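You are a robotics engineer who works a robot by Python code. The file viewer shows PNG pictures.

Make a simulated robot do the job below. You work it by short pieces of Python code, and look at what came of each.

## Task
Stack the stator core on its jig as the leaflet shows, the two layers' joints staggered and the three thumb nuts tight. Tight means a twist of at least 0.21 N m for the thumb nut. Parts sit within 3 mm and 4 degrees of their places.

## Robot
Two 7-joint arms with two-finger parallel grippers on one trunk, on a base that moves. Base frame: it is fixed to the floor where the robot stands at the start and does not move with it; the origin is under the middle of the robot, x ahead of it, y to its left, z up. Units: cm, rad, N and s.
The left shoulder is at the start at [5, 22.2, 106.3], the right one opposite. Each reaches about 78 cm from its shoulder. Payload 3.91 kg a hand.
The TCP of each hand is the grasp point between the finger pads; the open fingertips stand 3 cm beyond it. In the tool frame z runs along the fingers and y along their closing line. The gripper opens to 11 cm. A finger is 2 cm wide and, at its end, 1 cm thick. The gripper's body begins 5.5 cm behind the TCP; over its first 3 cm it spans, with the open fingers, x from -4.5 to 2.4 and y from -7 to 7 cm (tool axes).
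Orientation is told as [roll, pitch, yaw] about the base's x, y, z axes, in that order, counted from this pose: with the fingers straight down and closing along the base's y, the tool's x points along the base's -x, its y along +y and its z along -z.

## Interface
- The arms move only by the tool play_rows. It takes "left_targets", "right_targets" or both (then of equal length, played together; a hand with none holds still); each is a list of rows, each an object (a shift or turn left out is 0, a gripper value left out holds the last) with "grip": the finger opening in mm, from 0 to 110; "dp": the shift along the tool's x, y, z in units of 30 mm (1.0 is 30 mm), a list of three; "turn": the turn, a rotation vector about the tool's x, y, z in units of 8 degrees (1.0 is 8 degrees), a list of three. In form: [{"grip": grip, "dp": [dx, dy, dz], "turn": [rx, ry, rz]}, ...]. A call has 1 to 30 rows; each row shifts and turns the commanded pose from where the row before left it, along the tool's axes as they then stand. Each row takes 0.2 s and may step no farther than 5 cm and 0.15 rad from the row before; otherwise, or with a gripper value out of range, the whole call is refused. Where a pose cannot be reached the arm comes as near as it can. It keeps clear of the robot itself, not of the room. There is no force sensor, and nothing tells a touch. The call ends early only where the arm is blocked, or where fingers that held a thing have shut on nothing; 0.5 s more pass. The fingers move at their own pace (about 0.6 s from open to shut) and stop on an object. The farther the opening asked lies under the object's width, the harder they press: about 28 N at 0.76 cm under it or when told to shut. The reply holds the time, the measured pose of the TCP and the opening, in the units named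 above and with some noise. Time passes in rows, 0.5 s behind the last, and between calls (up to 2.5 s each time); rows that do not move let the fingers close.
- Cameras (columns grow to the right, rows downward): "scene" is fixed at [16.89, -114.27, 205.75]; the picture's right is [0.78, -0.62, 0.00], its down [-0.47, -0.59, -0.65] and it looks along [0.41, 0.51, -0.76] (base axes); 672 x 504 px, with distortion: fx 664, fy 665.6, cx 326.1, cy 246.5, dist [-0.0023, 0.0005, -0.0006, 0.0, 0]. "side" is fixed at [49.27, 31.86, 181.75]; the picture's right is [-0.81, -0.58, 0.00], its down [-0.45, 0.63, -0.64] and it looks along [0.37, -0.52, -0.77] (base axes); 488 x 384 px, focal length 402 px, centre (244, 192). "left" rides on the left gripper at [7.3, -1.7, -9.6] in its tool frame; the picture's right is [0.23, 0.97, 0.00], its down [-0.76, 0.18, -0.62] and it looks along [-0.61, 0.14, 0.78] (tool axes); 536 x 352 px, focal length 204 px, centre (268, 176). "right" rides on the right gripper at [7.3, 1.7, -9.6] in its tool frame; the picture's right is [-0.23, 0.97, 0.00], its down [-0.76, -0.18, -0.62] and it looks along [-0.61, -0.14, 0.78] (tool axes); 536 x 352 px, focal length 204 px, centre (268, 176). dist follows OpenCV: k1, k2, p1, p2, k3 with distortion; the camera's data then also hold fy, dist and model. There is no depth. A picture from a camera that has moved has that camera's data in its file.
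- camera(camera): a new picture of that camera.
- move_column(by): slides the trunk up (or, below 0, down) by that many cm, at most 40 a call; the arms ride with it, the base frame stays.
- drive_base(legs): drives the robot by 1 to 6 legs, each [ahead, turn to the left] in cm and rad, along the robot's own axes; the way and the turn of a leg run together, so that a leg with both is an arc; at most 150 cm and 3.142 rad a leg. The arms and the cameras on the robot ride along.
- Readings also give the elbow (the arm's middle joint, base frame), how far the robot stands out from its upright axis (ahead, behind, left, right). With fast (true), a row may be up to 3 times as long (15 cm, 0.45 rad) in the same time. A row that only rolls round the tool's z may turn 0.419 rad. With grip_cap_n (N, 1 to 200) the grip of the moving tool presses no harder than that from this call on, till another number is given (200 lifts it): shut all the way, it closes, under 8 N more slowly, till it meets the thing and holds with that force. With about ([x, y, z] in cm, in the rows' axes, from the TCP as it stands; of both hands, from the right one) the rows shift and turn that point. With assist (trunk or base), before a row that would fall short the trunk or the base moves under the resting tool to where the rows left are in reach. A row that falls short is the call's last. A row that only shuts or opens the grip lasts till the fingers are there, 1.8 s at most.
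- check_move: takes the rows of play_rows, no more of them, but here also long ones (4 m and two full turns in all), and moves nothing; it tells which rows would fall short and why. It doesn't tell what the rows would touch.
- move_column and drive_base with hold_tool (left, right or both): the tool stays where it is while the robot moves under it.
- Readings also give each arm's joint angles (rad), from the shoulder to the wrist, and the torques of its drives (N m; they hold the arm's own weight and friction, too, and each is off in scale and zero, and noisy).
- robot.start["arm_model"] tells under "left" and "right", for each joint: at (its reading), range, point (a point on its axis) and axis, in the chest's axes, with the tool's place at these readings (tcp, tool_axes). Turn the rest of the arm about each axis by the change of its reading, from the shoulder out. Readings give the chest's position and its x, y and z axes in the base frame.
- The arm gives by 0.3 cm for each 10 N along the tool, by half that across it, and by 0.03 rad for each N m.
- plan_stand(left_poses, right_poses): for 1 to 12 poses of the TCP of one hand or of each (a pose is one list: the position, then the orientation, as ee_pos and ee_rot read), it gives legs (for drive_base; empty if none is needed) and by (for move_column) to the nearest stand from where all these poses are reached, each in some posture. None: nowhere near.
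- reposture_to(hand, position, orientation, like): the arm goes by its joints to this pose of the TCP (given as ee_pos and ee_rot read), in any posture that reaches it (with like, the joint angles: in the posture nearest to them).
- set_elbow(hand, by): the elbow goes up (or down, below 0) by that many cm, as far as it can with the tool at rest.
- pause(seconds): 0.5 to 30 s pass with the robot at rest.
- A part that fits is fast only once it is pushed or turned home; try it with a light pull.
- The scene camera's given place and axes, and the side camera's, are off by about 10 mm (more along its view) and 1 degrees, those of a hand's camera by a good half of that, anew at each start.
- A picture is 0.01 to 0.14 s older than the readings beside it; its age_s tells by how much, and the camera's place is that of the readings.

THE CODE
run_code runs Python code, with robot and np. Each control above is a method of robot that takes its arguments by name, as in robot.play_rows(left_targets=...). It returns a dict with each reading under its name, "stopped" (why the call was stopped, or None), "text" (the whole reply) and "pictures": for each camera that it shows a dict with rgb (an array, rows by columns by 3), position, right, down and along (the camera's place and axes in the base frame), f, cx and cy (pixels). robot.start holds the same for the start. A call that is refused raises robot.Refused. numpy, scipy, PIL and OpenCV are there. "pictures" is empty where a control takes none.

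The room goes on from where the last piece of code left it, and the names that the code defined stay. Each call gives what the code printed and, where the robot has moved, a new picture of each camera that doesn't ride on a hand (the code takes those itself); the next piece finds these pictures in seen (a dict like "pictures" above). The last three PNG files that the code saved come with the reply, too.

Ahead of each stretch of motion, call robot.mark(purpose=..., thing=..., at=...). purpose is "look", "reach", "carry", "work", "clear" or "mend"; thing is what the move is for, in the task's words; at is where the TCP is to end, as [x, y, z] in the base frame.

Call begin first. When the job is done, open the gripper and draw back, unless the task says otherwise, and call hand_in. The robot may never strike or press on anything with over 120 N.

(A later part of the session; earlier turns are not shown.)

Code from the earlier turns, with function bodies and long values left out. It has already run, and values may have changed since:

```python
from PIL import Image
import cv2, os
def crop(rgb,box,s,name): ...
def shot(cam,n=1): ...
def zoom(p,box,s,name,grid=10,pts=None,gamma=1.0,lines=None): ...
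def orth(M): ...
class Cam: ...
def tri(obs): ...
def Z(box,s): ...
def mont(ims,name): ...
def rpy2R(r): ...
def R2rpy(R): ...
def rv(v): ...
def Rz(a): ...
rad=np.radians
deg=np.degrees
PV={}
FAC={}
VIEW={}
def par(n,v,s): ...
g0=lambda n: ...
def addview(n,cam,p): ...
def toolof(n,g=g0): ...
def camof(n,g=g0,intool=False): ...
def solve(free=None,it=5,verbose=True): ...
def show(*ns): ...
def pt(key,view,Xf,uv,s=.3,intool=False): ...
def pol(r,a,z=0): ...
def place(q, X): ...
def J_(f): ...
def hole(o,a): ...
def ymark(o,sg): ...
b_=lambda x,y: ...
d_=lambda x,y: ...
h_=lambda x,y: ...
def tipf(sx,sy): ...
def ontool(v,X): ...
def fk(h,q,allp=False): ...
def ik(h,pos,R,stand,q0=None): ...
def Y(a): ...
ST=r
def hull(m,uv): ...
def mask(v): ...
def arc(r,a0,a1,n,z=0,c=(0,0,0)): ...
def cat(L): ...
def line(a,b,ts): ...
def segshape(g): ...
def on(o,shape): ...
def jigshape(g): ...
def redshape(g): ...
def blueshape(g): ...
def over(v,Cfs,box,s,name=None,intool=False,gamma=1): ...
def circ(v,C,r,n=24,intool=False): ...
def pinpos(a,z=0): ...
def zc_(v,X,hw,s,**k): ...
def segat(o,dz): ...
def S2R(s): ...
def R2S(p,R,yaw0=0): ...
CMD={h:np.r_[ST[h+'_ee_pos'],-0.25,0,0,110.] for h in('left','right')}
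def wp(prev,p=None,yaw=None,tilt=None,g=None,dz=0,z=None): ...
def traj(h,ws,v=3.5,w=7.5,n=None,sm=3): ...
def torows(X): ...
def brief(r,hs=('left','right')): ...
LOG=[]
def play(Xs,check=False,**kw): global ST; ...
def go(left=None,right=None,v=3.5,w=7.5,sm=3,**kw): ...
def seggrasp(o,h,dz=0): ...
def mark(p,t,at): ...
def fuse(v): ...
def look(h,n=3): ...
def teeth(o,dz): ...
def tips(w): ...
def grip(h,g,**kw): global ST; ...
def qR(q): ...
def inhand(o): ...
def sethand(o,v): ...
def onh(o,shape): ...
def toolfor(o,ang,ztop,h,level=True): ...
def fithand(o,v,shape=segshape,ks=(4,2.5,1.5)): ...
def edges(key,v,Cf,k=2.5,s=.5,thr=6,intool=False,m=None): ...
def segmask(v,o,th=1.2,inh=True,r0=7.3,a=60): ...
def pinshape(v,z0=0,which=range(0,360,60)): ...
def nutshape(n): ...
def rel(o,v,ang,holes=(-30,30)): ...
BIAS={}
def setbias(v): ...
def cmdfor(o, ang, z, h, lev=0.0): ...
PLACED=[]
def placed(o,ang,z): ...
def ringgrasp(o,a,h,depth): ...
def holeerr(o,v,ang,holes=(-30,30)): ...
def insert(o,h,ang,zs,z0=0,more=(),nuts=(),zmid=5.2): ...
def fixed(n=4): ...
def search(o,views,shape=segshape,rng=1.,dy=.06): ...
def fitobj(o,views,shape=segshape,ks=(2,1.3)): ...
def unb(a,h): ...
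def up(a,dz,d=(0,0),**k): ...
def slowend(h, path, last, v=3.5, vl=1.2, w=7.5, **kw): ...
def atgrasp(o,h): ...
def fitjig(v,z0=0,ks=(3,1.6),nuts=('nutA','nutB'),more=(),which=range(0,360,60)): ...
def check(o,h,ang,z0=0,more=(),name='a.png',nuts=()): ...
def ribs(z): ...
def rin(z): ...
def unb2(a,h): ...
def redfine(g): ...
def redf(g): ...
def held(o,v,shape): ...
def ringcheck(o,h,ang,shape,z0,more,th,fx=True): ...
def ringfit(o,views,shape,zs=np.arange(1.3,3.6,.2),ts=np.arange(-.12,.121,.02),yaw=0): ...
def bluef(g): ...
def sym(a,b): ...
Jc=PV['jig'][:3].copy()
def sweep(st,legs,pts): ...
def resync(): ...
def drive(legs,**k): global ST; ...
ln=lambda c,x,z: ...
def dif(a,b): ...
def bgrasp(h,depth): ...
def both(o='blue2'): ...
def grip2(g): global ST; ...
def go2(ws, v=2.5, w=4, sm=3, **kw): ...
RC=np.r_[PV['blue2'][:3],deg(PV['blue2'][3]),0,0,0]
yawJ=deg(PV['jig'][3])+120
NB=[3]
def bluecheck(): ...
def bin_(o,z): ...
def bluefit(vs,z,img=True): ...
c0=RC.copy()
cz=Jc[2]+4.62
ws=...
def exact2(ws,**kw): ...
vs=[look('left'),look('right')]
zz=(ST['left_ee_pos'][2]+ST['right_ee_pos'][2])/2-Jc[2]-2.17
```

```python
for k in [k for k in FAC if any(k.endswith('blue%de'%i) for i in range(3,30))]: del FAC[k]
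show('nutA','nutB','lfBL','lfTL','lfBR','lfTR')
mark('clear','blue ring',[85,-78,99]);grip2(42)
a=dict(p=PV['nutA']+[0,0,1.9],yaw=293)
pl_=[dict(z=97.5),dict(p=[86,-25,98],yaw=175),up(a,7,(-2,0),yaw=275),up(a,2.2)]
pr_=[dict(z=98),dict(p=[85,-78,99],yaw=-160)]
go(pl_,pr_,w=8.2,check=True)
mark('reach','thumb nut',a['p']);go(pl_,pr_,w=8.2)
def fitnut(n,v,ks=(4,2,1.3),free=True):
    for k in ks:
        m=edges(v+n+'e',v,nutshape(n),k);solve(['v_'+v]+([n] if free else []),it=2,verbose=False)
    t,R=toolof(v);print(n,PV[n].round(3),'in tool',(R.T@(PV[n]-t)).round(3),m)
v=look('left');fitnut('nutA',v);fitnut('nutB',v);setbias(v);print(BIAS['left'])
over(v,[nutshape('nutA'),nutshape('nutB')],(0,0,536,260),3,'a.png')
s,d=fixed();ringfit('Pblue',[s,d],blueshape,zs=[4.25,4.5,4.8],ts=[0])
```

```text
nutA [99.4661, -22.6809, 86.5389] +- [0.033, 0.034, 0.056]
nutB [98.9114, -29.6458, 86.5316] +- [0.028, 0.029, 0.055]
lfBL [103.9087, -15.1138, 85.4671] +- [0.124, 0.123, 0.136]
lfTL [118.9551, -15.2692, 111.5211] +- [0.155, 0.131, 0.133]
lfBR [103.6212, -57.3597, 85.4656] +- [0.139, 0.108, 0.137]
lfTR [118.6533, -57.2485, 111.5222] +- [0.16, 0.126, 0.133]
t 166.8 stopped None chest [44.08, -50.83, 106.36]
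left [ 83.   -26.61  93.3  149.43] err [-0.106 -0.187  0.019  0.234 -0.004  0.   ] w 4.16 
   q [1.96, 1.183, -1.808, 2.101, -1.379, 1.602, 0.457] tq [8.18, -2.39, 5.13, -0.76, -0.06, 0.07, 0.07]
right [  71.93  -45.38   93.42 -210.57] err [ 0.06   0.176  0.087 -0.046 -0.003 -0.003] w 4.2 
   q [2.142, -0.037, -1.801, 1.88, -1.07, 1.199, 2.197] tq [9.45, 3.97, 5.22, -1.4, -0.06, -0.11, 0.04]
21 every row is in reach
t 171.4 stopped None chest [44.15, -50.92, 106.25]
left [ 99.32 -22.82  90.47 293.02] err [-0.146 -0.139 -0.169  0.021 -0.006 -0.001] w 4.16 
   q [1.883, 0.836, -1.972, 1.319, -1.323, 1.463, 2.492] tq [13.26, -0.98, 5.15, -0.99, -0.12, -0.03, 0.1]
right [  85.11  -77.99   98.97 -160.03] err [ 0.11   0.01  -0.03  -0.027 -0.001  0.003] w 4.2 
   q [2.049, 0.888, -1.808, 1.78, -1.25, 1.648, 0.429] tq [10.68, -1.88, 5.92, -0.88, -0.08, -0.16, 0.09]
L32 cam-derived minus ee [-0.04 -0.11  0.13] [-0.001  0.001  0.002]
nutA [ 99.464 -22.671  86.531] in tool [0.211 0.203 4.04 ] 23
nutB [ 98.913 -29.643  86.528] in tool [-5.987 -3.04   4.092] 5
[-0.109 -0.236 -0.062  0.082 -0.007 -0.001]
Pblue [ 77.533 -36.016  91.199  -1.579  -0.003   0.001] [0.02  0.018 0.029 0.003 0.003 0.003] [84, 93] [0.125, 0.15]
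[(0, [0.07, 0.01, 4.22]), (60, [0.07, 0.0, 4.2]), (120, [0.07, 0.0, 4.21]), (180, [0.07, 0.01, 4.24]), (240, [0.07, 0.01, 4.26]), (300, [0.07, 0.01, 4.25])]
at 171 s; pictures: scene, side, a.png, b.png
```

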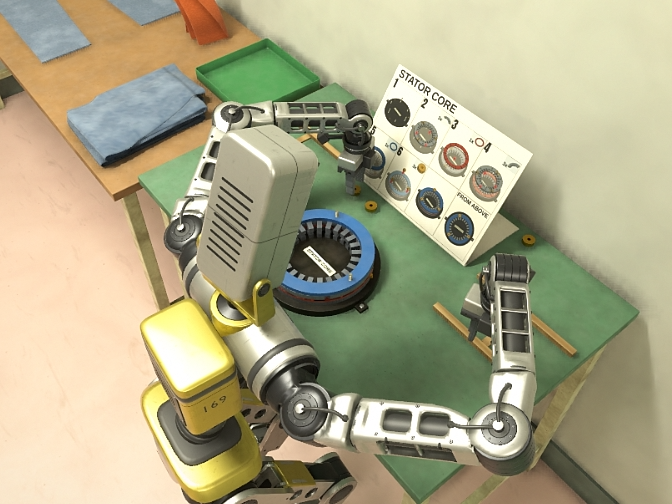

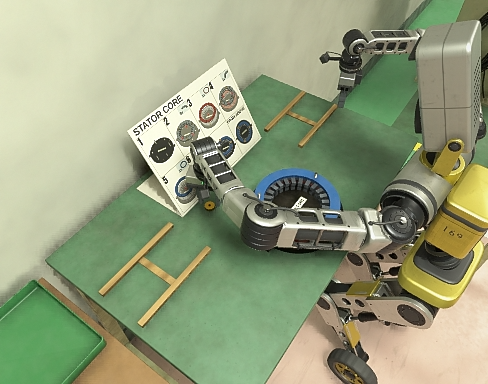

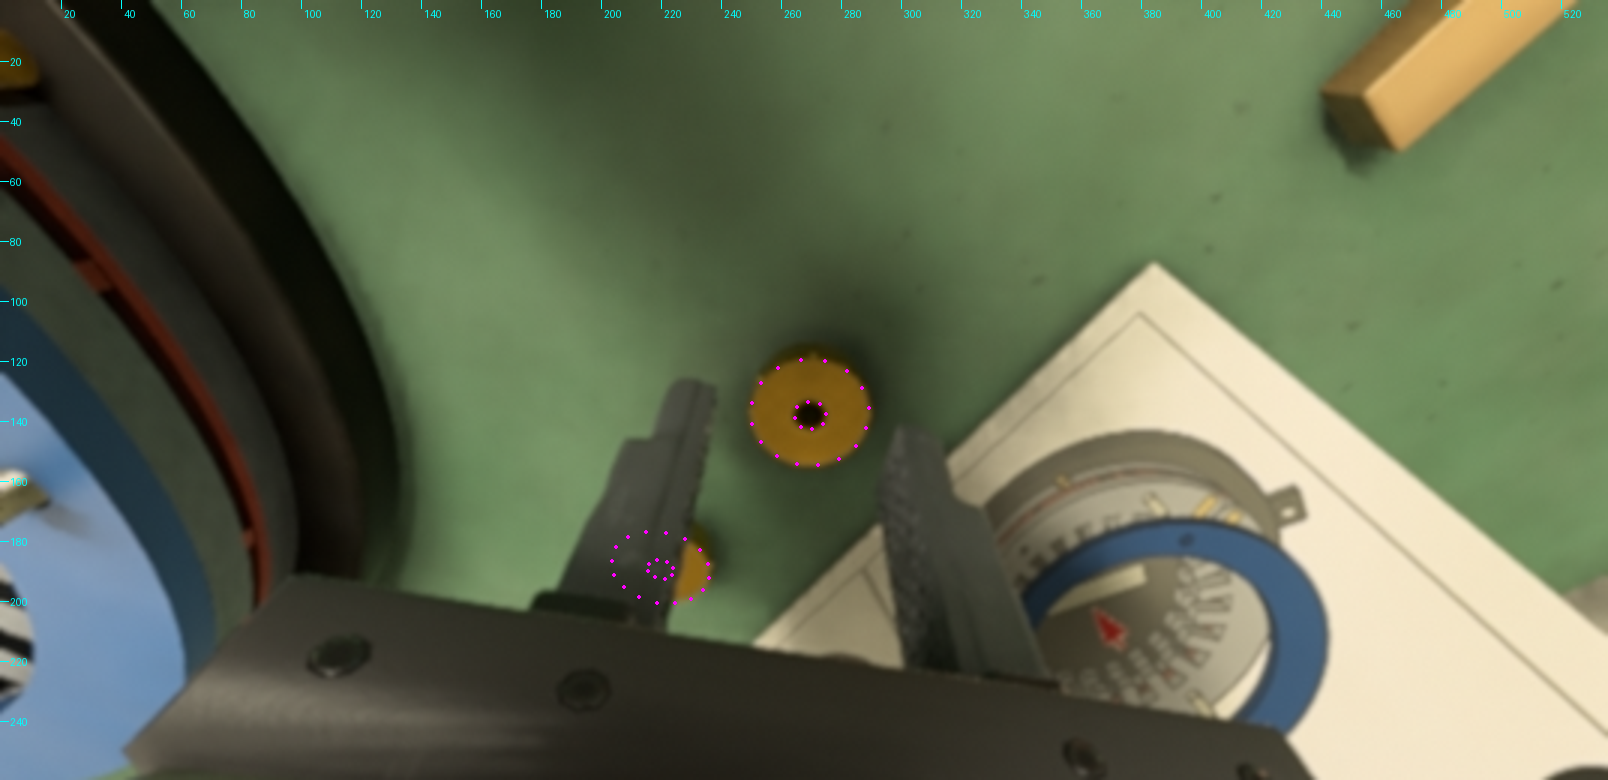

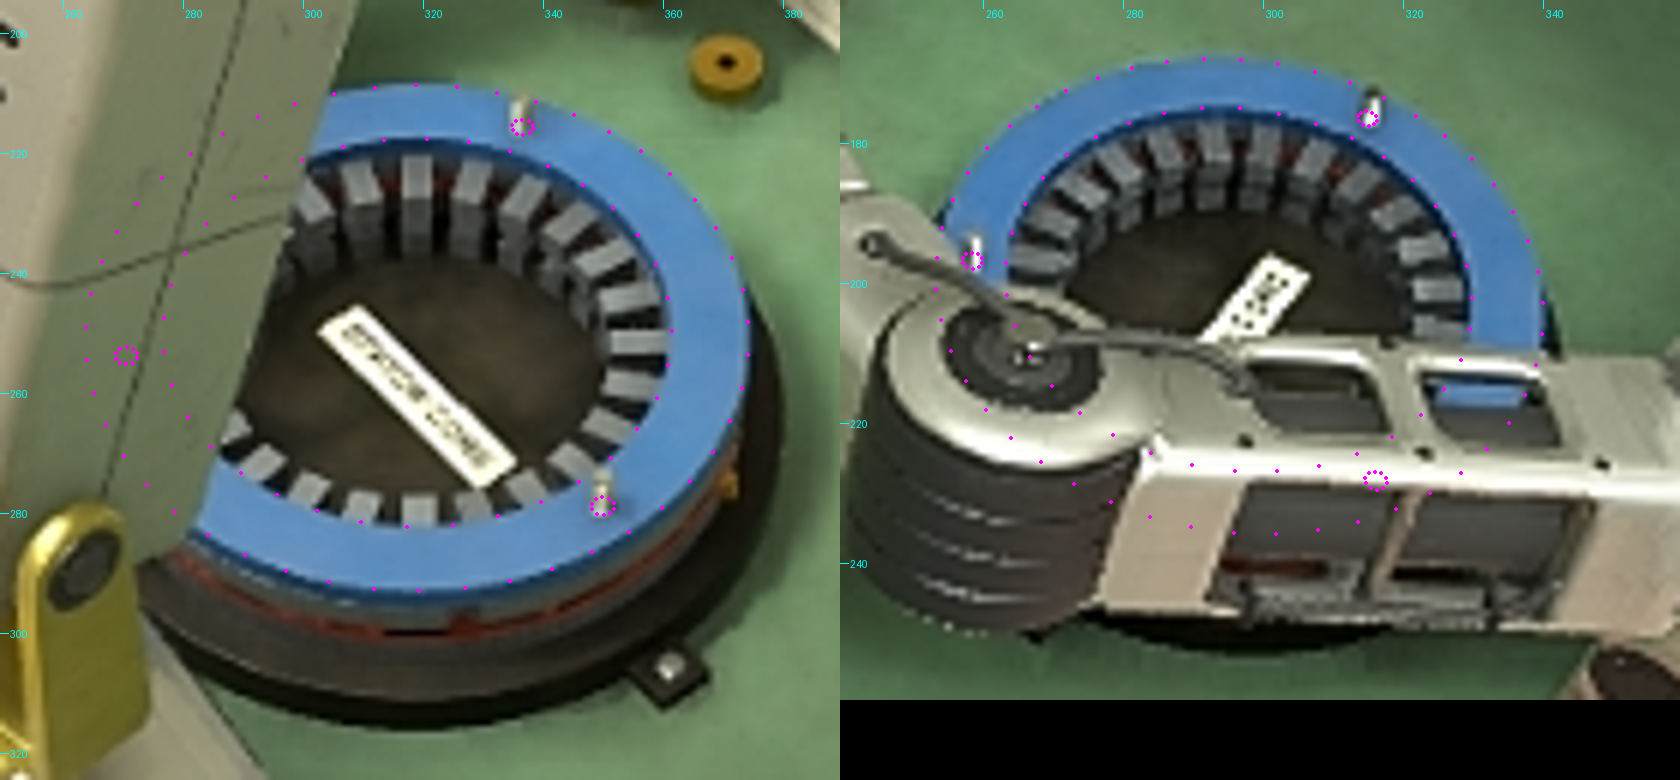

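```python
a=dict(p=PV['nutA']+[0,0,1.9],yaw=293)
go([unb2(a,'left')],v=.8,sm=1)
v=look('left');fitnut('nutA',v)
w=grip('left',0)
def nuth(n): return lambda g:cat([arc(g('nutd')[0],0,350,36,0,g('h_'+n)),arc(g('nutd')[1],0,330,12,0,g('h_'+n))])
def blin(g): d=g('blued');return cat([arc(d[1],0,357.5,144),arc(d[0],0,355,72)])
def locate(v,extra=None,ks=(4,2.5,1.3)):
    V=VIEW[v];c=camof(v);m=np.zeros(V['p']['rgb'].shape[:2],np.uint8)
    for a in(0,120,240):
        X=np.vstack([pinpos(a,z)+pol(1.7,np.arange(0,360,30)) for z in(4.2,8.3)])
        if ((X-c.pos)@c.R[:,2]).min()>1: hull(m,np.clip(c.proj(X),-3000,3000))
    V['hm']=m;m0=mask(v)|m;m1=m0|segmask(v,'Pblue',1,False,9.4,180);m2=m1.copy()
    for x in PLACED: m2|=segmask(v,x,inh=False)
    for k in ks:
        n=[edges(v+'Pbluee',v,on('Pblue',blin),k,m=m0,s=.7),edges(v+'jige',v,on('jig',jigshape),k,thr=4,m=m2)]+[edges(v+x+'e',v,on(x,segshape),k,m=m1) for x in PLACED[3:]]
        solve(['v_'+v],it=2,verbose=False)
    setbias(v);t,R=toolof(v);print('located',n,'true-cmd',BIAS[V['cam']].round(3));return t,R
def nutcheck(n,h,ang,name='a.png'):
    v=look(h)
    for k in [k for k in FAC if k.endswith(n+'h')]: del FAC[k]
    for k in(4,2,1.3): edges(v+n+'h',v,nuth(n),k,intool=True);solve(['h_'+n],it=2,verbose=False)
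    t,R=locate(v);e=t+R@PV['h_'+n]-pinpos(ang);print('nut in tool',PV['h_'+n].round(3),'nut top - stud foot',e.round(3))
    c=camof(v);zoom(VIEW[v]['p'],(0,0,536,250),2,name,pts=np.vstack([camof(v,intool=True).proj(nuth(n)(g0)[0]),c.proj(on('Pblue',blueshape)(g0)[0]),c.proj(on('jig',jigshape)(g0)[0])]),grid=50,gamma=.8)
    return e
if 2.6<w<3.2:
    par('h_nutA',[0,0,1.9],[.5,.5,.5])
    t=pinpos(120,10.1);mark('carry','thumb nut',pinpos(120,8.9));c=CMD['left']
    path=[dict(p=c[:3]+[-1,0,4]),dict(p=t+[5,3,1.2]),dict(p=t+[1,.5,.8]),dict(p=t-BIAS['left'][:3]*.6,yaw=293)]
    go(path,v=2.5,check=True);go(path,v=2.5)
    e=nutcheck('nutA','left',120)
```

```text
t 172.3 stopped None chest [44.16, -50.92, 106.25]
left [ 99.55 -22.6   88.36 292.96] err [-0.024 -0.165 -0.133  0.046 -0.005 -0.   ] w 4.16 
   q [1.841, 0.836, -1.977, 1.314, -1.337, 1.419, 2.484] tq [13.43, -0.75, 5.11, -0.97, -0.12, -0.02, 0.1]
L33 cam-derived minus ee [ 0.04 -0.13  0.08] [-0.002 -0.001  0.001]
nutA [ 99.466 -22.669  86.531] in tool [ 0.08  -0.077  1.867] 24
t 172.9 stopped None chest [44.16, -50.92, 106.25]
left [ 99.55 -22.59  88.36 292.96] err [-0.024 -0.155 -0.133  0.046 -0.005 -0.   ] w 2.72 
   q [1.841, 0.838, -1.979, 1.314, -1.339, 1.419, 2.484] tq [13.35, -1.04, 5.27, -1.17, 0.0, 0.1, 0.06]
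11 every row is in reach
t 175.6 stopped None chest [44.16, -50.92, 106.2]
left [ 86.95 -30.34  97.04 292.96] err [-0.145  0.111 -0.065 -0.036 -0.005 -0.   ] w 2.72 
   q [2.121, 0.958, -1.923, 1.908, -1.244, 1.566, 2.957] tq [10.02, -2.5, 5.43, -1.53, -0.04, -0.01, 0.14]
L34 cam-derived minus ee [ 0.09 -0.12  0.05] [-0.001 -0.003  0.001]
located [60, 31, 22, 25, 17] true-cmd [-0.083 -0.063 -0.02   0.037 -0.007 -0.001]
nut in tool [ 0.023 -0.005  1.929] nut top - stud foot [-0.03   0.083  8.188]
at 176 s; pictures: scene, side, a.png
```

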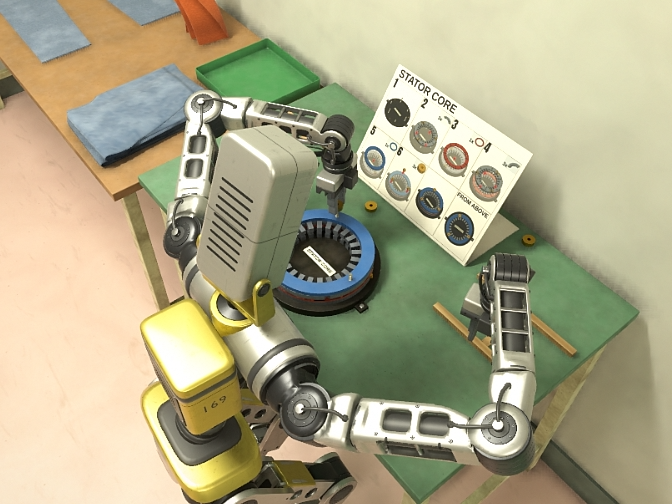

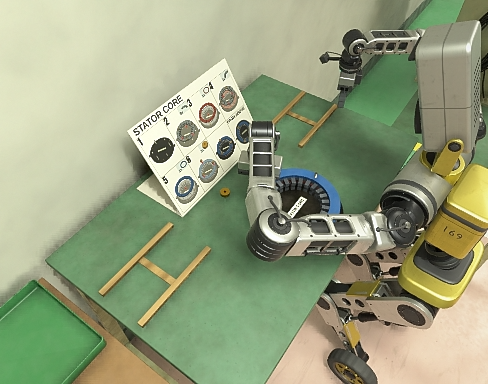

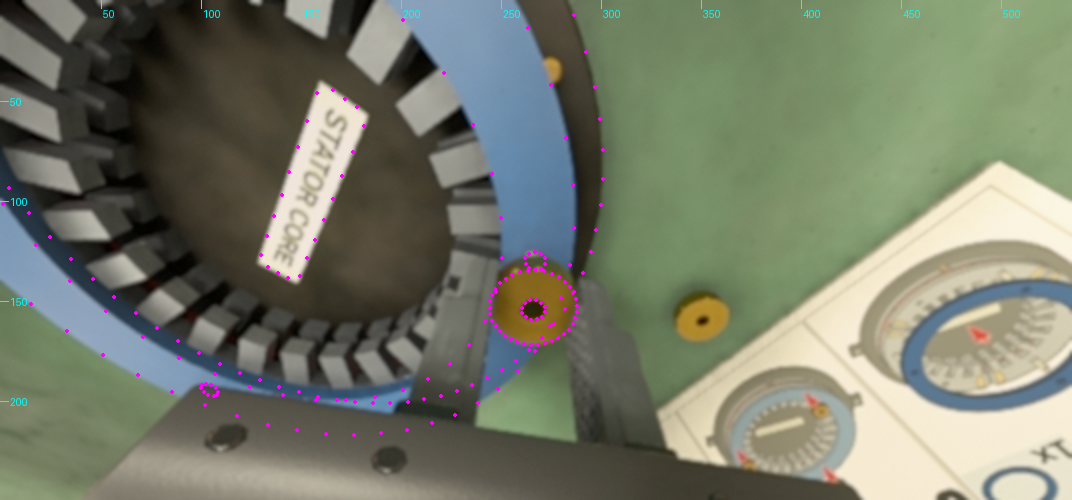

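```python
def force(h,tq0=None):
    q=np.array(ST[h+'_joint angles']);T,R=fk(h,q);J=np.array([(fk(h,q+1e-4*np.eye(7)[i])[0]-T)/1e-4/100 for i in range(7)])
    return np.linalg.lstsq(J[:4],np.array(ST[h+'_joint torques'])[:4]-np.array(tq0)[:4],rcond=None)[0].round(1)
TQ0=ST['left_joint torques']
c=CMD['left'];go([dict(p=c[:3]+[.05,-.09,-.45],yaw=292),dict(dz=-.85,yaw=290)],v=.35,sm=1)
e=nutcheck('nutA','left',120);print(force('left',TQ0))
```

```text
t 176.6 stopped None chest [44.16, -50.92, 106.2]
left [ 87.06 -30.57  95.79 290.33] err [-0.085 -0.029 -0.015  0.328 -0.006  0.002] w 2.72 
   q [2.093, 0.958, -1.93, 1.916, -1.267, 1.543, 2.915] tq [10.46, -1.58, 5.27, -1.38, -0.12, -0.02, 0.11]
L35 cam-derived minus ee [ 0.17 -0.06  0.06] [ 0.    -0.002  0.001]
located [53, 31, 19, 18, 17] true-cmd [-0.034 -0.069  0.009  0.297 -0.007  0.001]
nut in tool [ 0.035 -0.007  1.911] nut top - stud foot [ 0.059 -0.     6.936]
[-3.4  3.4  2.3]
at 177 s; pictures: scene, side, a.png
```

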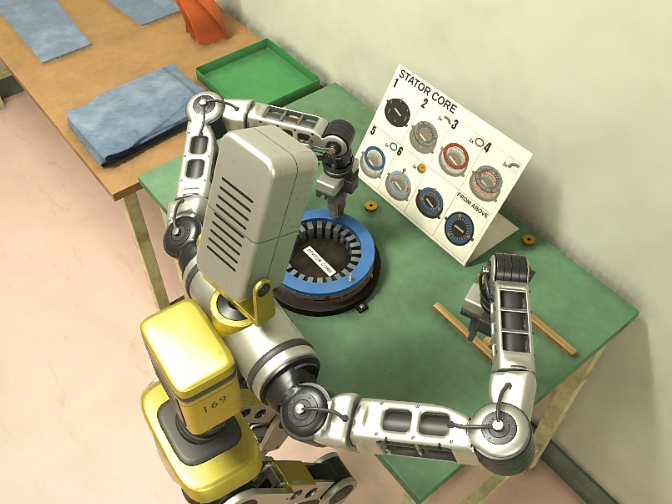

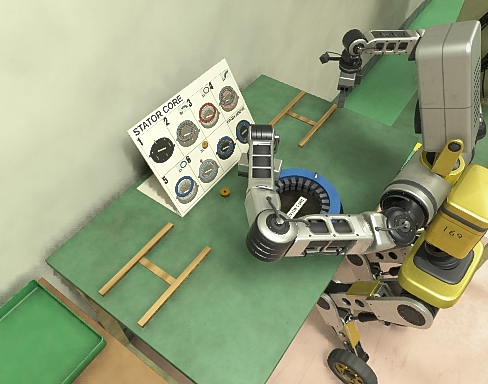

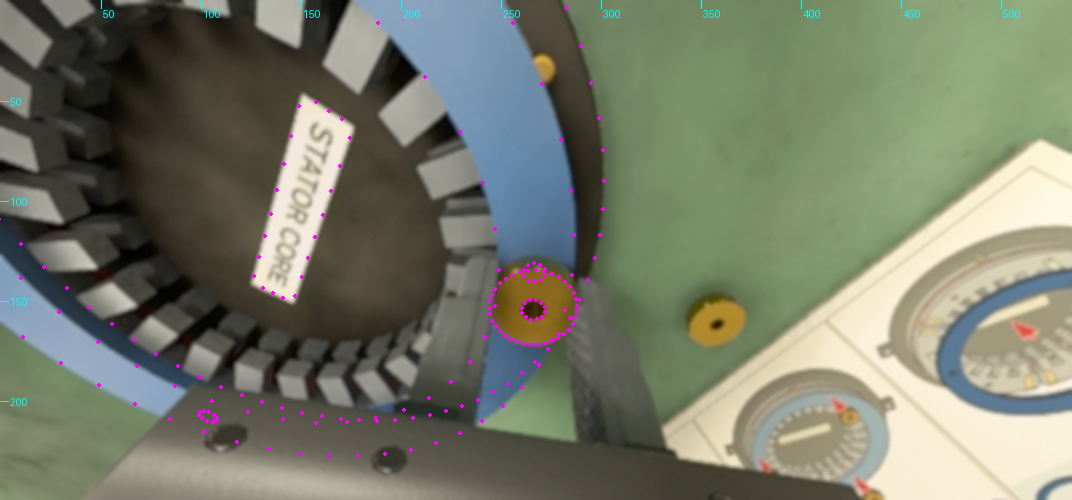

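```python
for i in range(3):
    go([dict(dz=-.4)],v=.2,sm=1)
    e=nutcheck('nutA','left',120);F=force('left',TQ0);print(F)
    if BIAS['left'][2]>.15 or PV['h_nutA'][2]<1.8: break
```

```text
t 177.3 stopped None chest [44.13, -50.91, 106.2]
left [ 87.03 -30.59  95.43 290.33] err [-0.115 -0.049  0.025  0.328 -0.005  0.002] w 2.72 
   q [2.084, 0.956, -1.932, 1.916, -1.274, 1.534, 2.916] tq [10.5, -2.74, 5.64, -2.19, -0.21, -0.25, 0.07]
L36 cam-derived minus ee [0.23 0.11 0.13] [ 0.001 -0.001 -0.001]
located [51, 31, 15, 18, 17] true-cmd [-0.027 -0.09   0.029  0.331 -0.006  0.002]
nut in tool [ 0.031 -0.004  1.918] nut top - stud foot [ 0.071 -0.022  6.549]
[ 2.9 -0.4  0.1]
t 178.3 stopped None chest [44.1, -50.93, 106.29]
left [ 87.02 -30.52  95.1  290.33] err [-0.125  0.021  0.095  0.328 -0.005  0.003] w 2.72 
   q [2.096, 0.955, -1.965, 1.922, -1.272, 1.513, 2.913] tq [9.8, -2.4, 4.99, -1.92, -0.62, -0.49, 0.06]
L37 cam-derived minus ee [ 0.1  -0.08 -0.16] [-0.002 -0.001  0.001]
located [49, 31, 14, 13, 15] true-cmd [-0.082 -0.057  0.03   0.344 -0.007  0.004]
nut in tool [ 0.052 -0.001  1.873] nut top - stud foot [0.007 0.031 6.194]
[ 1.6  0.7 -1.3]
t 178.8 stopped None chest [44.06, -50.85, 106.41]
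left [ 87.01 -30.52  95.1  290.33] err [-0.135  0.021  0.495  0.328 -0.005  0.002] w 2.72 
   q [2.094, 0.955, -1.965, 1.922, -1.274, 1.511, 2.915] tq [6.09, -2.95, 3.05, -0.82, -0.32, -1.0, 0.13]
L38 cam-derived minus ee [ 0.11 -0.08 -0.16] [-0.001 -0.001  0.001]
located [49, 31, 12, 12, 15] true-cmd [-0.089 -0.059  0.422  0.359 -0.006  0.002]
nut in tool [0.042 0.016 1.893] nut top - stud foot [0.023 0.026 6.166]
[  2.4  -2.5 -11.3]
at 179 s; pictures: scene, side, a.png
```

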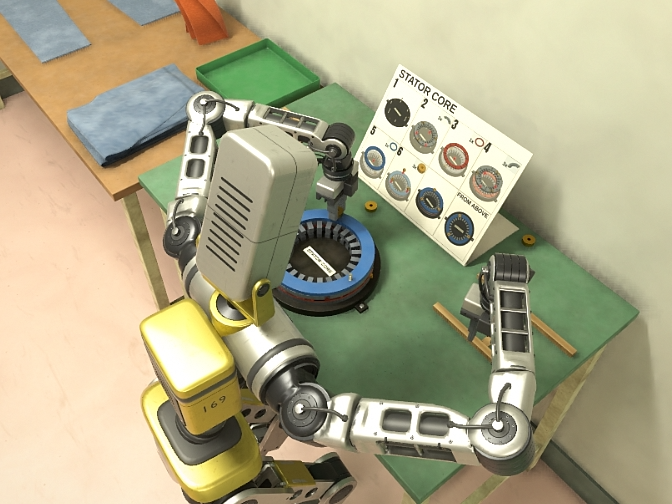

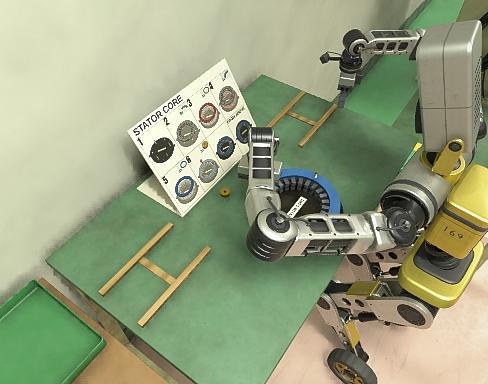

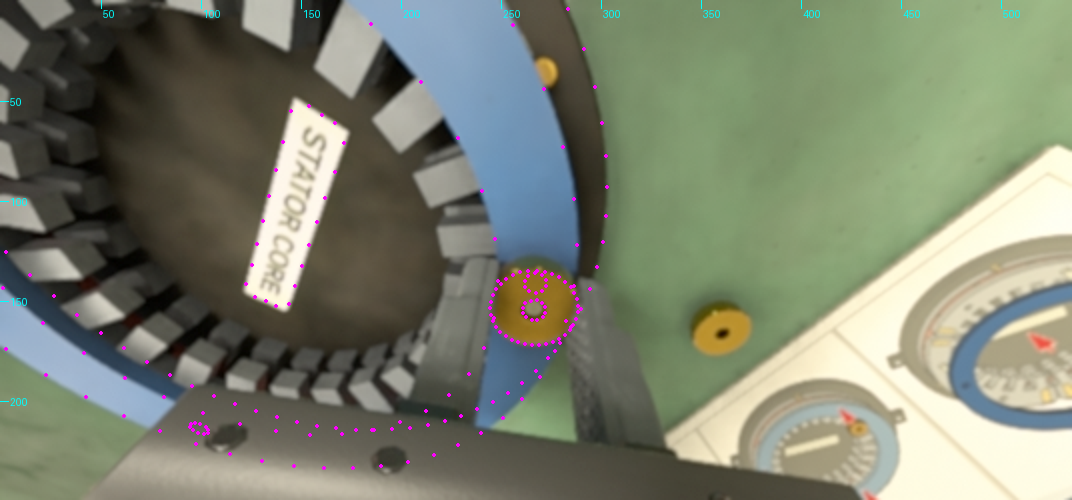

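```python
def roll(h,dyaw,dz=0,dxy=(0,0),step=23.,g=None,**kw):
    c=CMD[h].copy();X=[c];sg=np.sign(dyaw);rem=abs(dyaw)
    if dz or any(dxy) or g is not None:
        f=min(7,rem);X.append(wp(c,p=c[:3]+[dxy[0],dxy[1],dz],yaw=c[3]+sg*f,g=g));rem-=f
    if rem>0:
        l=min(10,rem);rem-=l;n=int(np.ceil(rem/step))
        for d_ in [rem/max(n,1)]*n+[l]: X.append(wp(X[-1],yaw=X[-1][3]+sg*d_))
    return play({h:np.array(X)},**kw)
roll('left',-330,.15,check=True)
mark('work','thumb nut',pinpos(120,7.7))
roll('left',-330,.15,grip_cap_n=16)
e=nutcheck('nutA','left',120);print(force('left',TQ0))
```

```text
16 every row is in reach
t 182.4 stopped None chest [44.18, -50.8, 106.22]
left [ 87.01 -30.56  94.92 -39.53] err [-0.135 -0.019  0.165  0.466 -0.     0.001] w 2.75 
   q [1.838, 0.988, -1.641, 1.925, -1.379, 1.665, -2.803] tq [9.77, -1.75, 5.65, -1.2, -0.48, -0.56, 0.03]
L39 cam-derived minus ee [ 0.04 -0.07  0.06] [-0.001 -0.    -0.002]
located [60, 23, 0, 26, 21] true-cmd [-0.068 -0.07   0.159  0.537 -0.     0.001]
nut in tool [ 0.048 -0.005  1.869] nut top - stud foot [0.006 0.008 6.077]
[-3.   1.8  1.1]
at 182 s; pictures: scene, side, a.png
```

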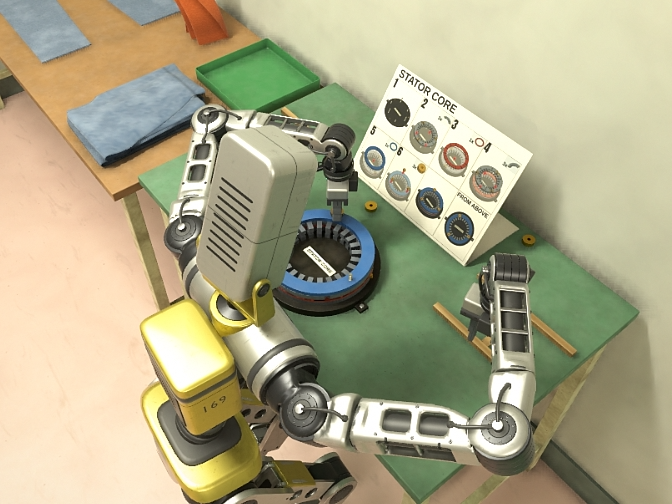

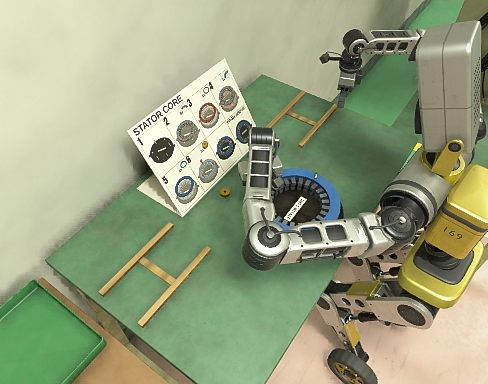

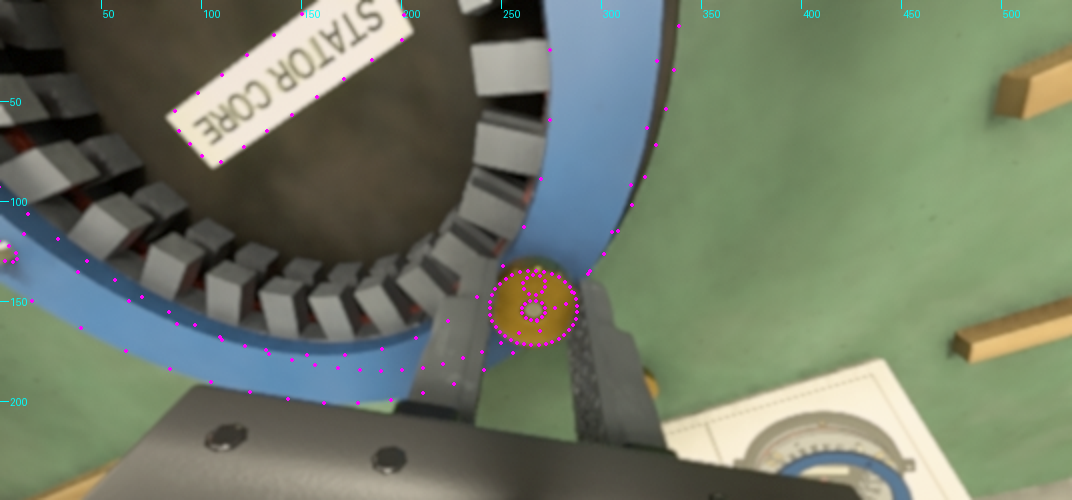

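```python
def cycle(h,back,fwd,**kw):
    c=CMD[h].copy();X=[c,wp(c,g=38)]
    n=int(np.ceil(back/23.8))
    for i in range(n): X.append(wp(X[-1],yaw=X[-1][3]+back/n))
    X.append(wp(X[-1],g=0));n=int(np.ceil(fwd/23.8))
    for i in range(n): X.append(wp(X[-1],yaw=X[-1][3]-fwd/n))
    return play({h:np.array(X)},**kw)
for i in range(2):
    cycle('left',326,326)
    e=nutcheck('nutA','left',120,'ab'[i]+'.png')
    if ST['stopped'] or ST['left_joint torques'][6]<-.1: break
```

```text
t 190.0 stopped None chest [44.19, -50.83, 106.34]
left [ 86.96 -30.48  94.54 -40.11] err [-0.185  0.061 -0.215 -0.107  0.002 -0.001] w 2.75 
   q [1.813, 0.99, -1.62, 1.93, -1.395, 1.669, -2.808] tq [10.34, -1.69, 5.97, -1.39, -0.23, -0.38, 0.04]
L40 cam-derived minus ee [ 0.2  -0.11  0.24] [ 0.    -0.002 -0.   ]
located [61, 23, 0, 33, 21] true-cmd [-0.085 -0.067 -0.05  -0.104  0.001 -0.002]
nut in tool [ 0.073 -0.035  1.738] nut top - stud foot [-0.044  0.007  6.   ]
t 197.4 stopped None chest [44.24, -50.88, 106.39]
left [ 87.19 -30.58  94.61 -40.05] err [ 0.045 -0.039 -0.145 -0.05  -0.001 -0.003] w 2.75 
   q [1.815, 0.988, -1.625, 1.929, -1.393, 1.663, -2.805] tq [10.65, -0.94, 6.03, -0.32, 0.49, 0.4, 0.03]
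L41 cam-derived minus ee [ 0.08  0.   -0.  ] [0.002 0.002 0.002]
located [60, 23, 0, 33, 21] true-cmd [ 0.031 -0.156 -0.115  0.019 -0.001 -0.002]
nut in tool [0.197 0.002 1.799] nut top - stud foot [-0.     0.022  5.873]
at 197 s; pictures: scene, side, a.png, b.png
```

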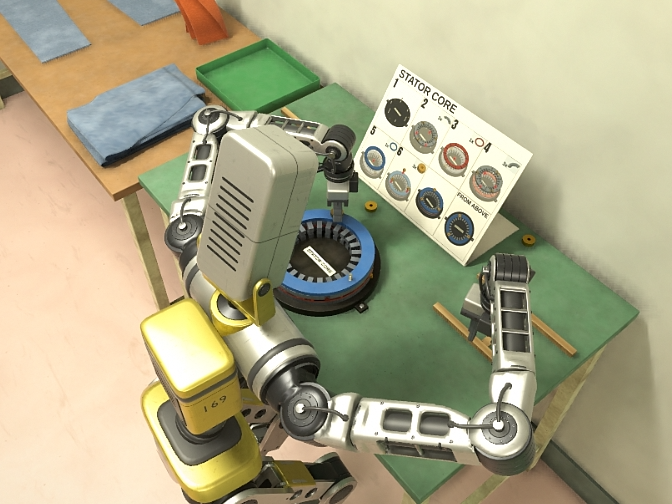

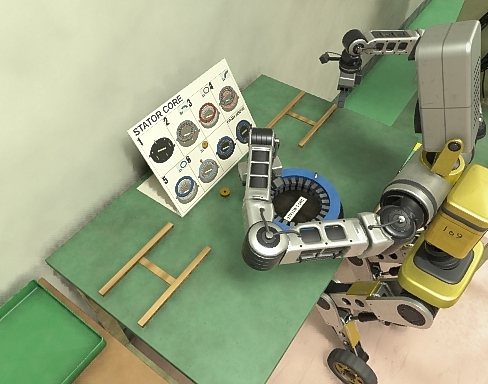

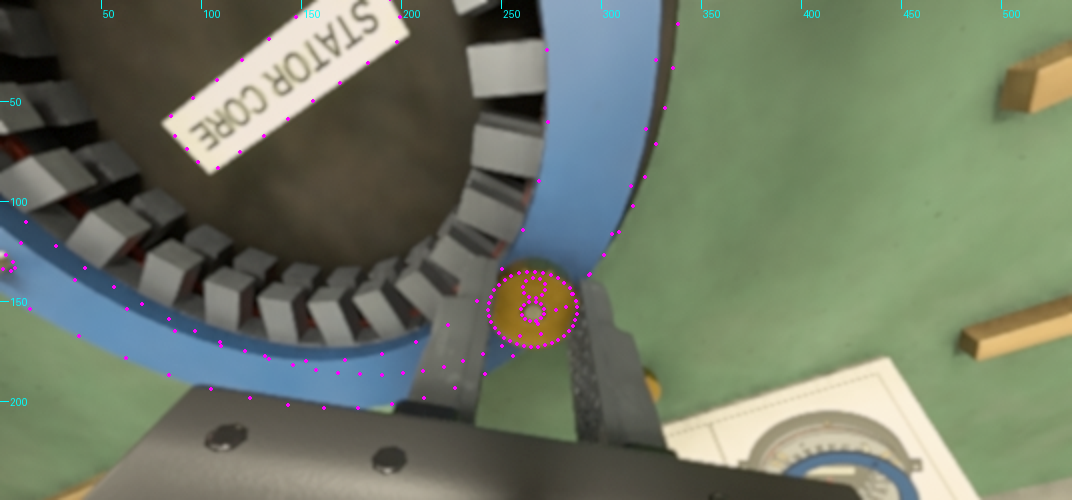

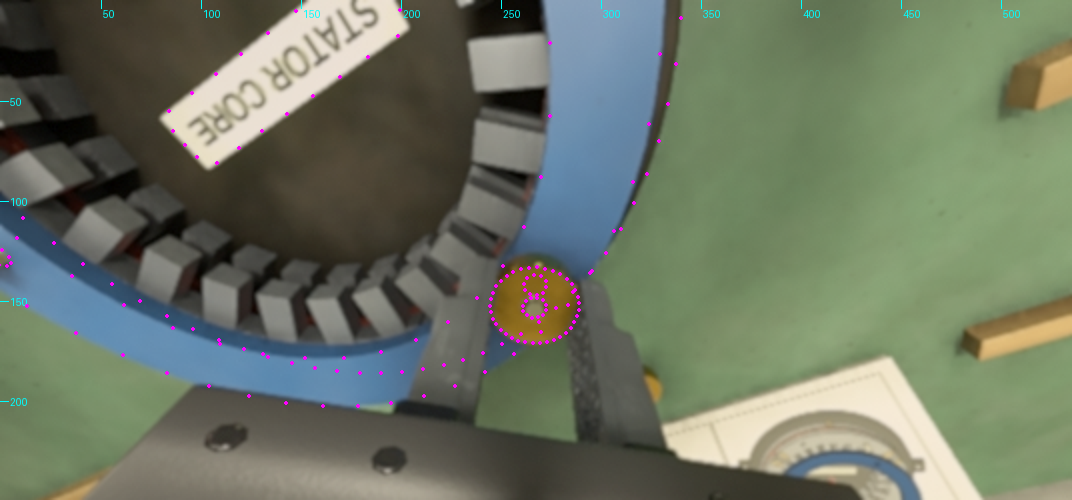

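```python
cycle('left',326,117)
while ST['left_joint torques'][6]>-.1 and CMD['left'][3]>0 and not ST['stopped']:
    roll('left',-104.5)
e=nutcheck('nutA','left',120)
```

```text
t 203.3 stopped None chest [44.12, -50.82, 106.19]
left [ 86.98 -30.5   94.84 169.25] err [-0.165  0.041  0.085  0.252  0.001  0.004] w 2.75 
   q [1.976, 0.976, -1.817, 1.927, -1.326, 1.583, 0.827] tq [10.46, -1.44, 6.23, -1.21, -0.43, -0.67, 0.03]
t 204.8 stopped None chest [44.13, -50.86, 106.29]
left [ 87.03 -30.48  94.8   64.8 ] err [-0.115  0.061  0.045  0.302  0.002  0.001] w 2.75 
   q [1.883, 0.984, -1.707, 1.927, -1.367, 1.632, -0.983] tq [10.19, -2.7, 6.25, -0.64, 0.02, -0.57, 0.06]
t 206.9 stopped None chest [44.16, -50.88, 106.34]
left [ 87.07 -30.5   94.64 -39.76] err [-0.075  0.041 -0.115  0.237 -0.     0.001] w 2.75 
   q [1.827, 0.988, -1.639, 1.929, -1.386, 1.66, -2.803] tq [12.94, -0.63, 7.27, -0.95, -0.12, 0.18, 0.08]
L42 cam-derived minus ee [ 0.11 -0.15  0.13] [0.001 0.001 0.001]
located [61, 23, 0, 27, 21] true-cmd [-0.035 -0.095 -0.059  0.26   0.     0.002]
nut in tool [ 0.153 -0.012  1.889] nut top - stud foot [-0.048  0.046  5.84 ]
at 207 s; pictures: scene, side, a.png
```

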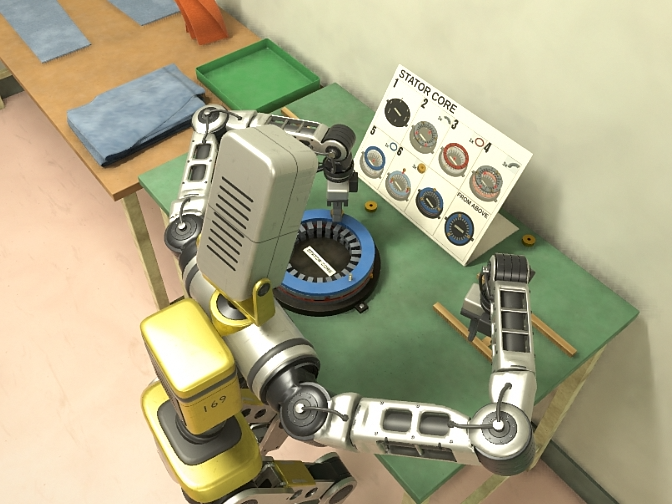

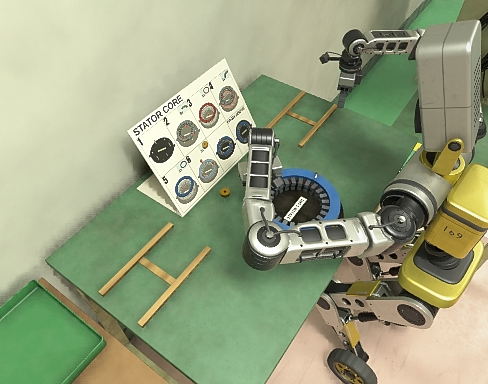

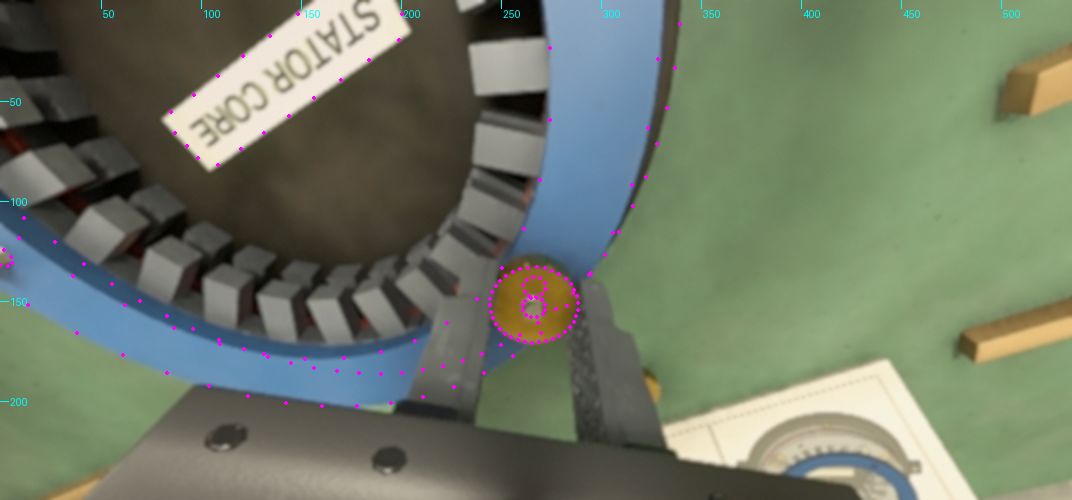

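```python
ims=[]
def nutpic(h):
    p=shot(h,8);u=(266,153) if h=='left' else (266,150);a=p['rgb'][u[1]-30:u[1]+30,u[0]-30:u[0]+30].astype(float)
    m=a[18:24,20:40].mean((0,1));a=np.clip((a/m.clip(30)-1)*300+128,0,255)[...,0].astype(np.uint8)
    return Image.fromarray(a).resize((420,420),Image.BICUBIC).convert('RGB')
cycle('left',326,94);ims.append(nutpic('left'))
while ST['left_joint torques'][6]>-.1 and CMD['left'][3]>0 and not ST['stopped']:
    roll('left',-77.3);ims.append(nutpic('left'))
e=nutcheck('nutA','left',120);mont(ims,'b.png')
```

```text
t 212.7 stopped None chest [44.22, -50.88, 106.39]
left [ 87.16 -30.53  94.9  192.41] err [ 0.015  0.011  0.145  0.41  -0.001  0.002] w 2.81 
   q [1.976, 0.976, -1.819, 1.925, -1.328, 1.58, 1.23] tq [10.74, -2.32, 5.88, -0.65, 0.13, -0.54, -0.18]
L43 cam-derived minus ee [-0.01  0.08  0.02] [ 0.    -0.001  0.003]
located [41, 26, 0, 6, 0] true-cmd [-0.038  0.051  0.203  0.44  -0.001  0.001]
nut in tool [ 0.025 -0.009  2.154] nut top - stud foot [0.097 0.114 5.836]
at 213 s; pictures: scene, side, a.png, b.png
```

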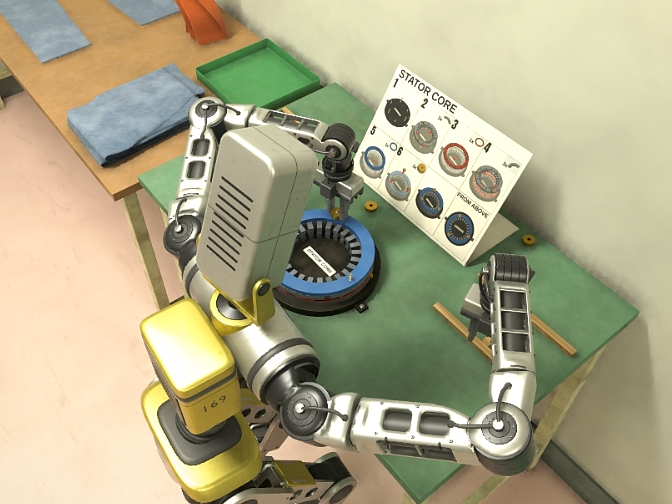

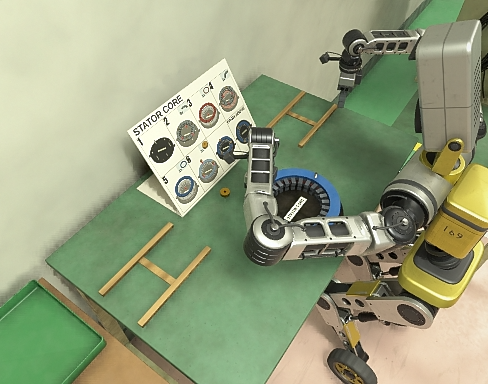

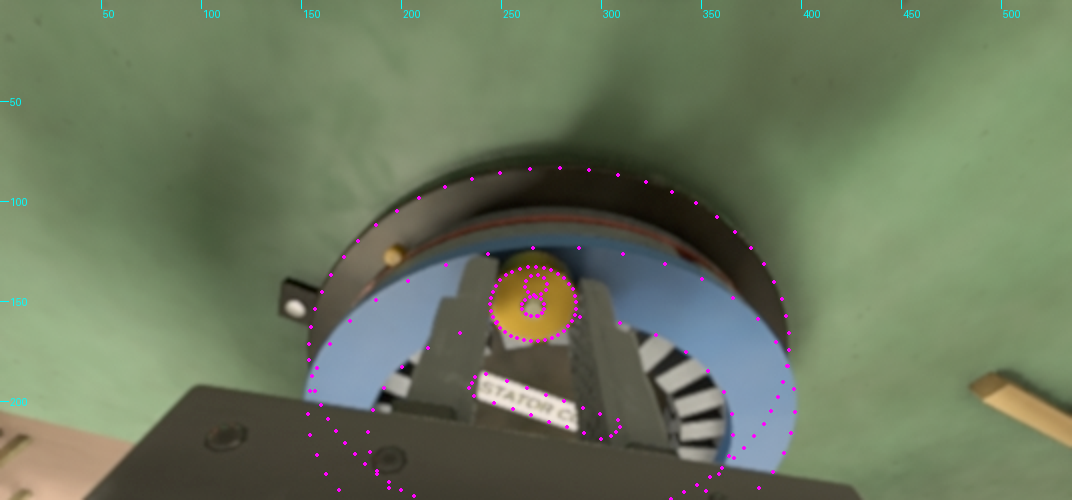

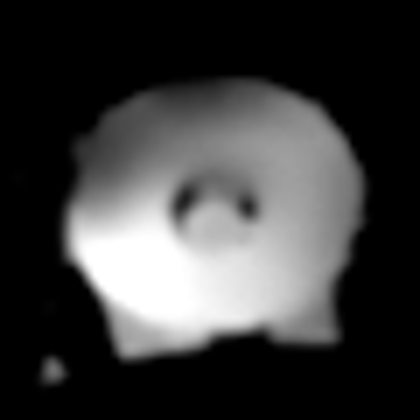

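```python
print('left j7 free',np.mean([r['left_joint torques'][6] for c,r in LOG[:40]]),np.std([r['left_joint torques'][6] for c,r in LOG[:40]]),'right',np.mean([r['right_joint torques'][6] for c,r in LOG[:40]]))
for i in range(4):
    roll('left',-10,grip_cap_n=26)
    if ST['left_joint torques'][6]<-.33 or ST['stopped']: break
```

```text
left j7 free 0.1065 0.037453304260105014 right 0.04325
t 213.3 stopped None chest [44.06, -50.8, 106.28]
left [ 87.18 -30.54  94.9  182.55] err [0.035 0.001 0.145 0.555 0.001 0.001] w 2.92 
   q [1.997, 0.97, -1.843, 1.923, -1.319, 1.571, 1.054] tq [10.15, -2.38, 6.27, -1.03, -0.03, -0.52, -0.21]
t 214.0 stopped None chest [44.07, -50.8, 106.29]
left [ 87.15 -30.55  94.9  172.12] err [ 0.005 -0.009  0.145  0.117  0.    -0.   ] w 2.92 
   q [1.983, 0.974, -1.824, 1.925, -1.326, 1.578, 0.874] tq [10.24, -2.31, 6.45, -0.52, 0.25, -0.78, -0.09]
t 214.9 stopped None chest [44.08, -50.82, 106.3]
left [ 87.19 -30.58  94.9  162.15] err [ 0.045 -0.039  0.145  0.147  0.002 -0.002] w 2.8 
   q [1.969, 0.976, -1.806, 1.927, -1.333, 1.587, 0.703] tq [8.78, -2.61, 5.06, -0.19, 0.43, -0.27, 0.2]
t 215.7 stopped None chest [44.08, -50.85, 106.29]
left [ 87.19 -30.58  94.88 152.75] err [ 0.045 -0.039  0.125  0.751  0.     0.001] w 2.75 
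   q [1.953, 0.981, -1.789, 1.925, -1.337, 1.592, 0.538] tq [9.24, -1.01, 4.59, -0.29, 0.03, 0.34, -0.24]
at 216 s; pictures: scene, side
```

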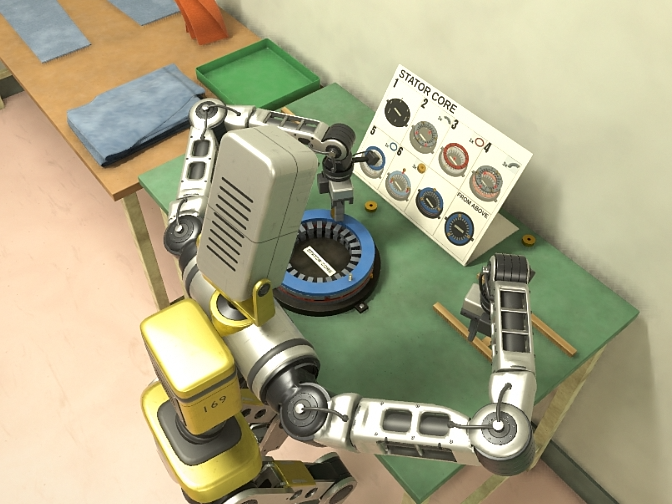

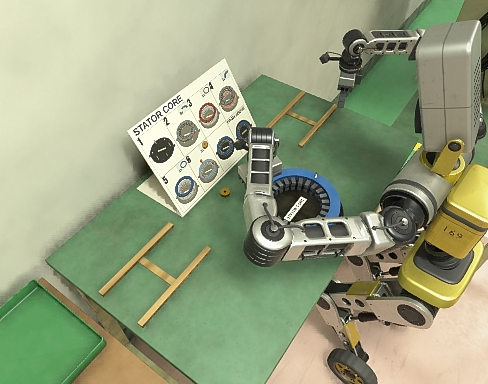

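```python
roll('left',-4);roll('left',-4)
```

```text
t 216.2 stopped None chest [44.06, -50.83, 106.29]
left [ 87.17 -30.57  94.88 149.31] err [ 0.025 -0.029  0.125  1.312 -0.005 -0.002] w 2.75 
   q [1.95, 0.981, -1.784, 1.925, -1.339, 1.593, 0.478] tq [8.93, -1.33, 5.05, -0.26, -0.12, 0.08, -0.41]
t 216.8 stopped None chest [44.05, -50.83, 106.29]
left [ 87.17 -30.58  94.87 145.19] err [ 0.025 -0.039  0.115  1.187 -0.003 -0.003] w 2.75 
   q [1.943, 0.981, -1.777, 1.927, -1.34, 1.597, 0.408] tq [8.75, -1.48, 4.8, -0.27, -0.09, 0.05, -0.42]
at 217 s; pictures: scene, side
```

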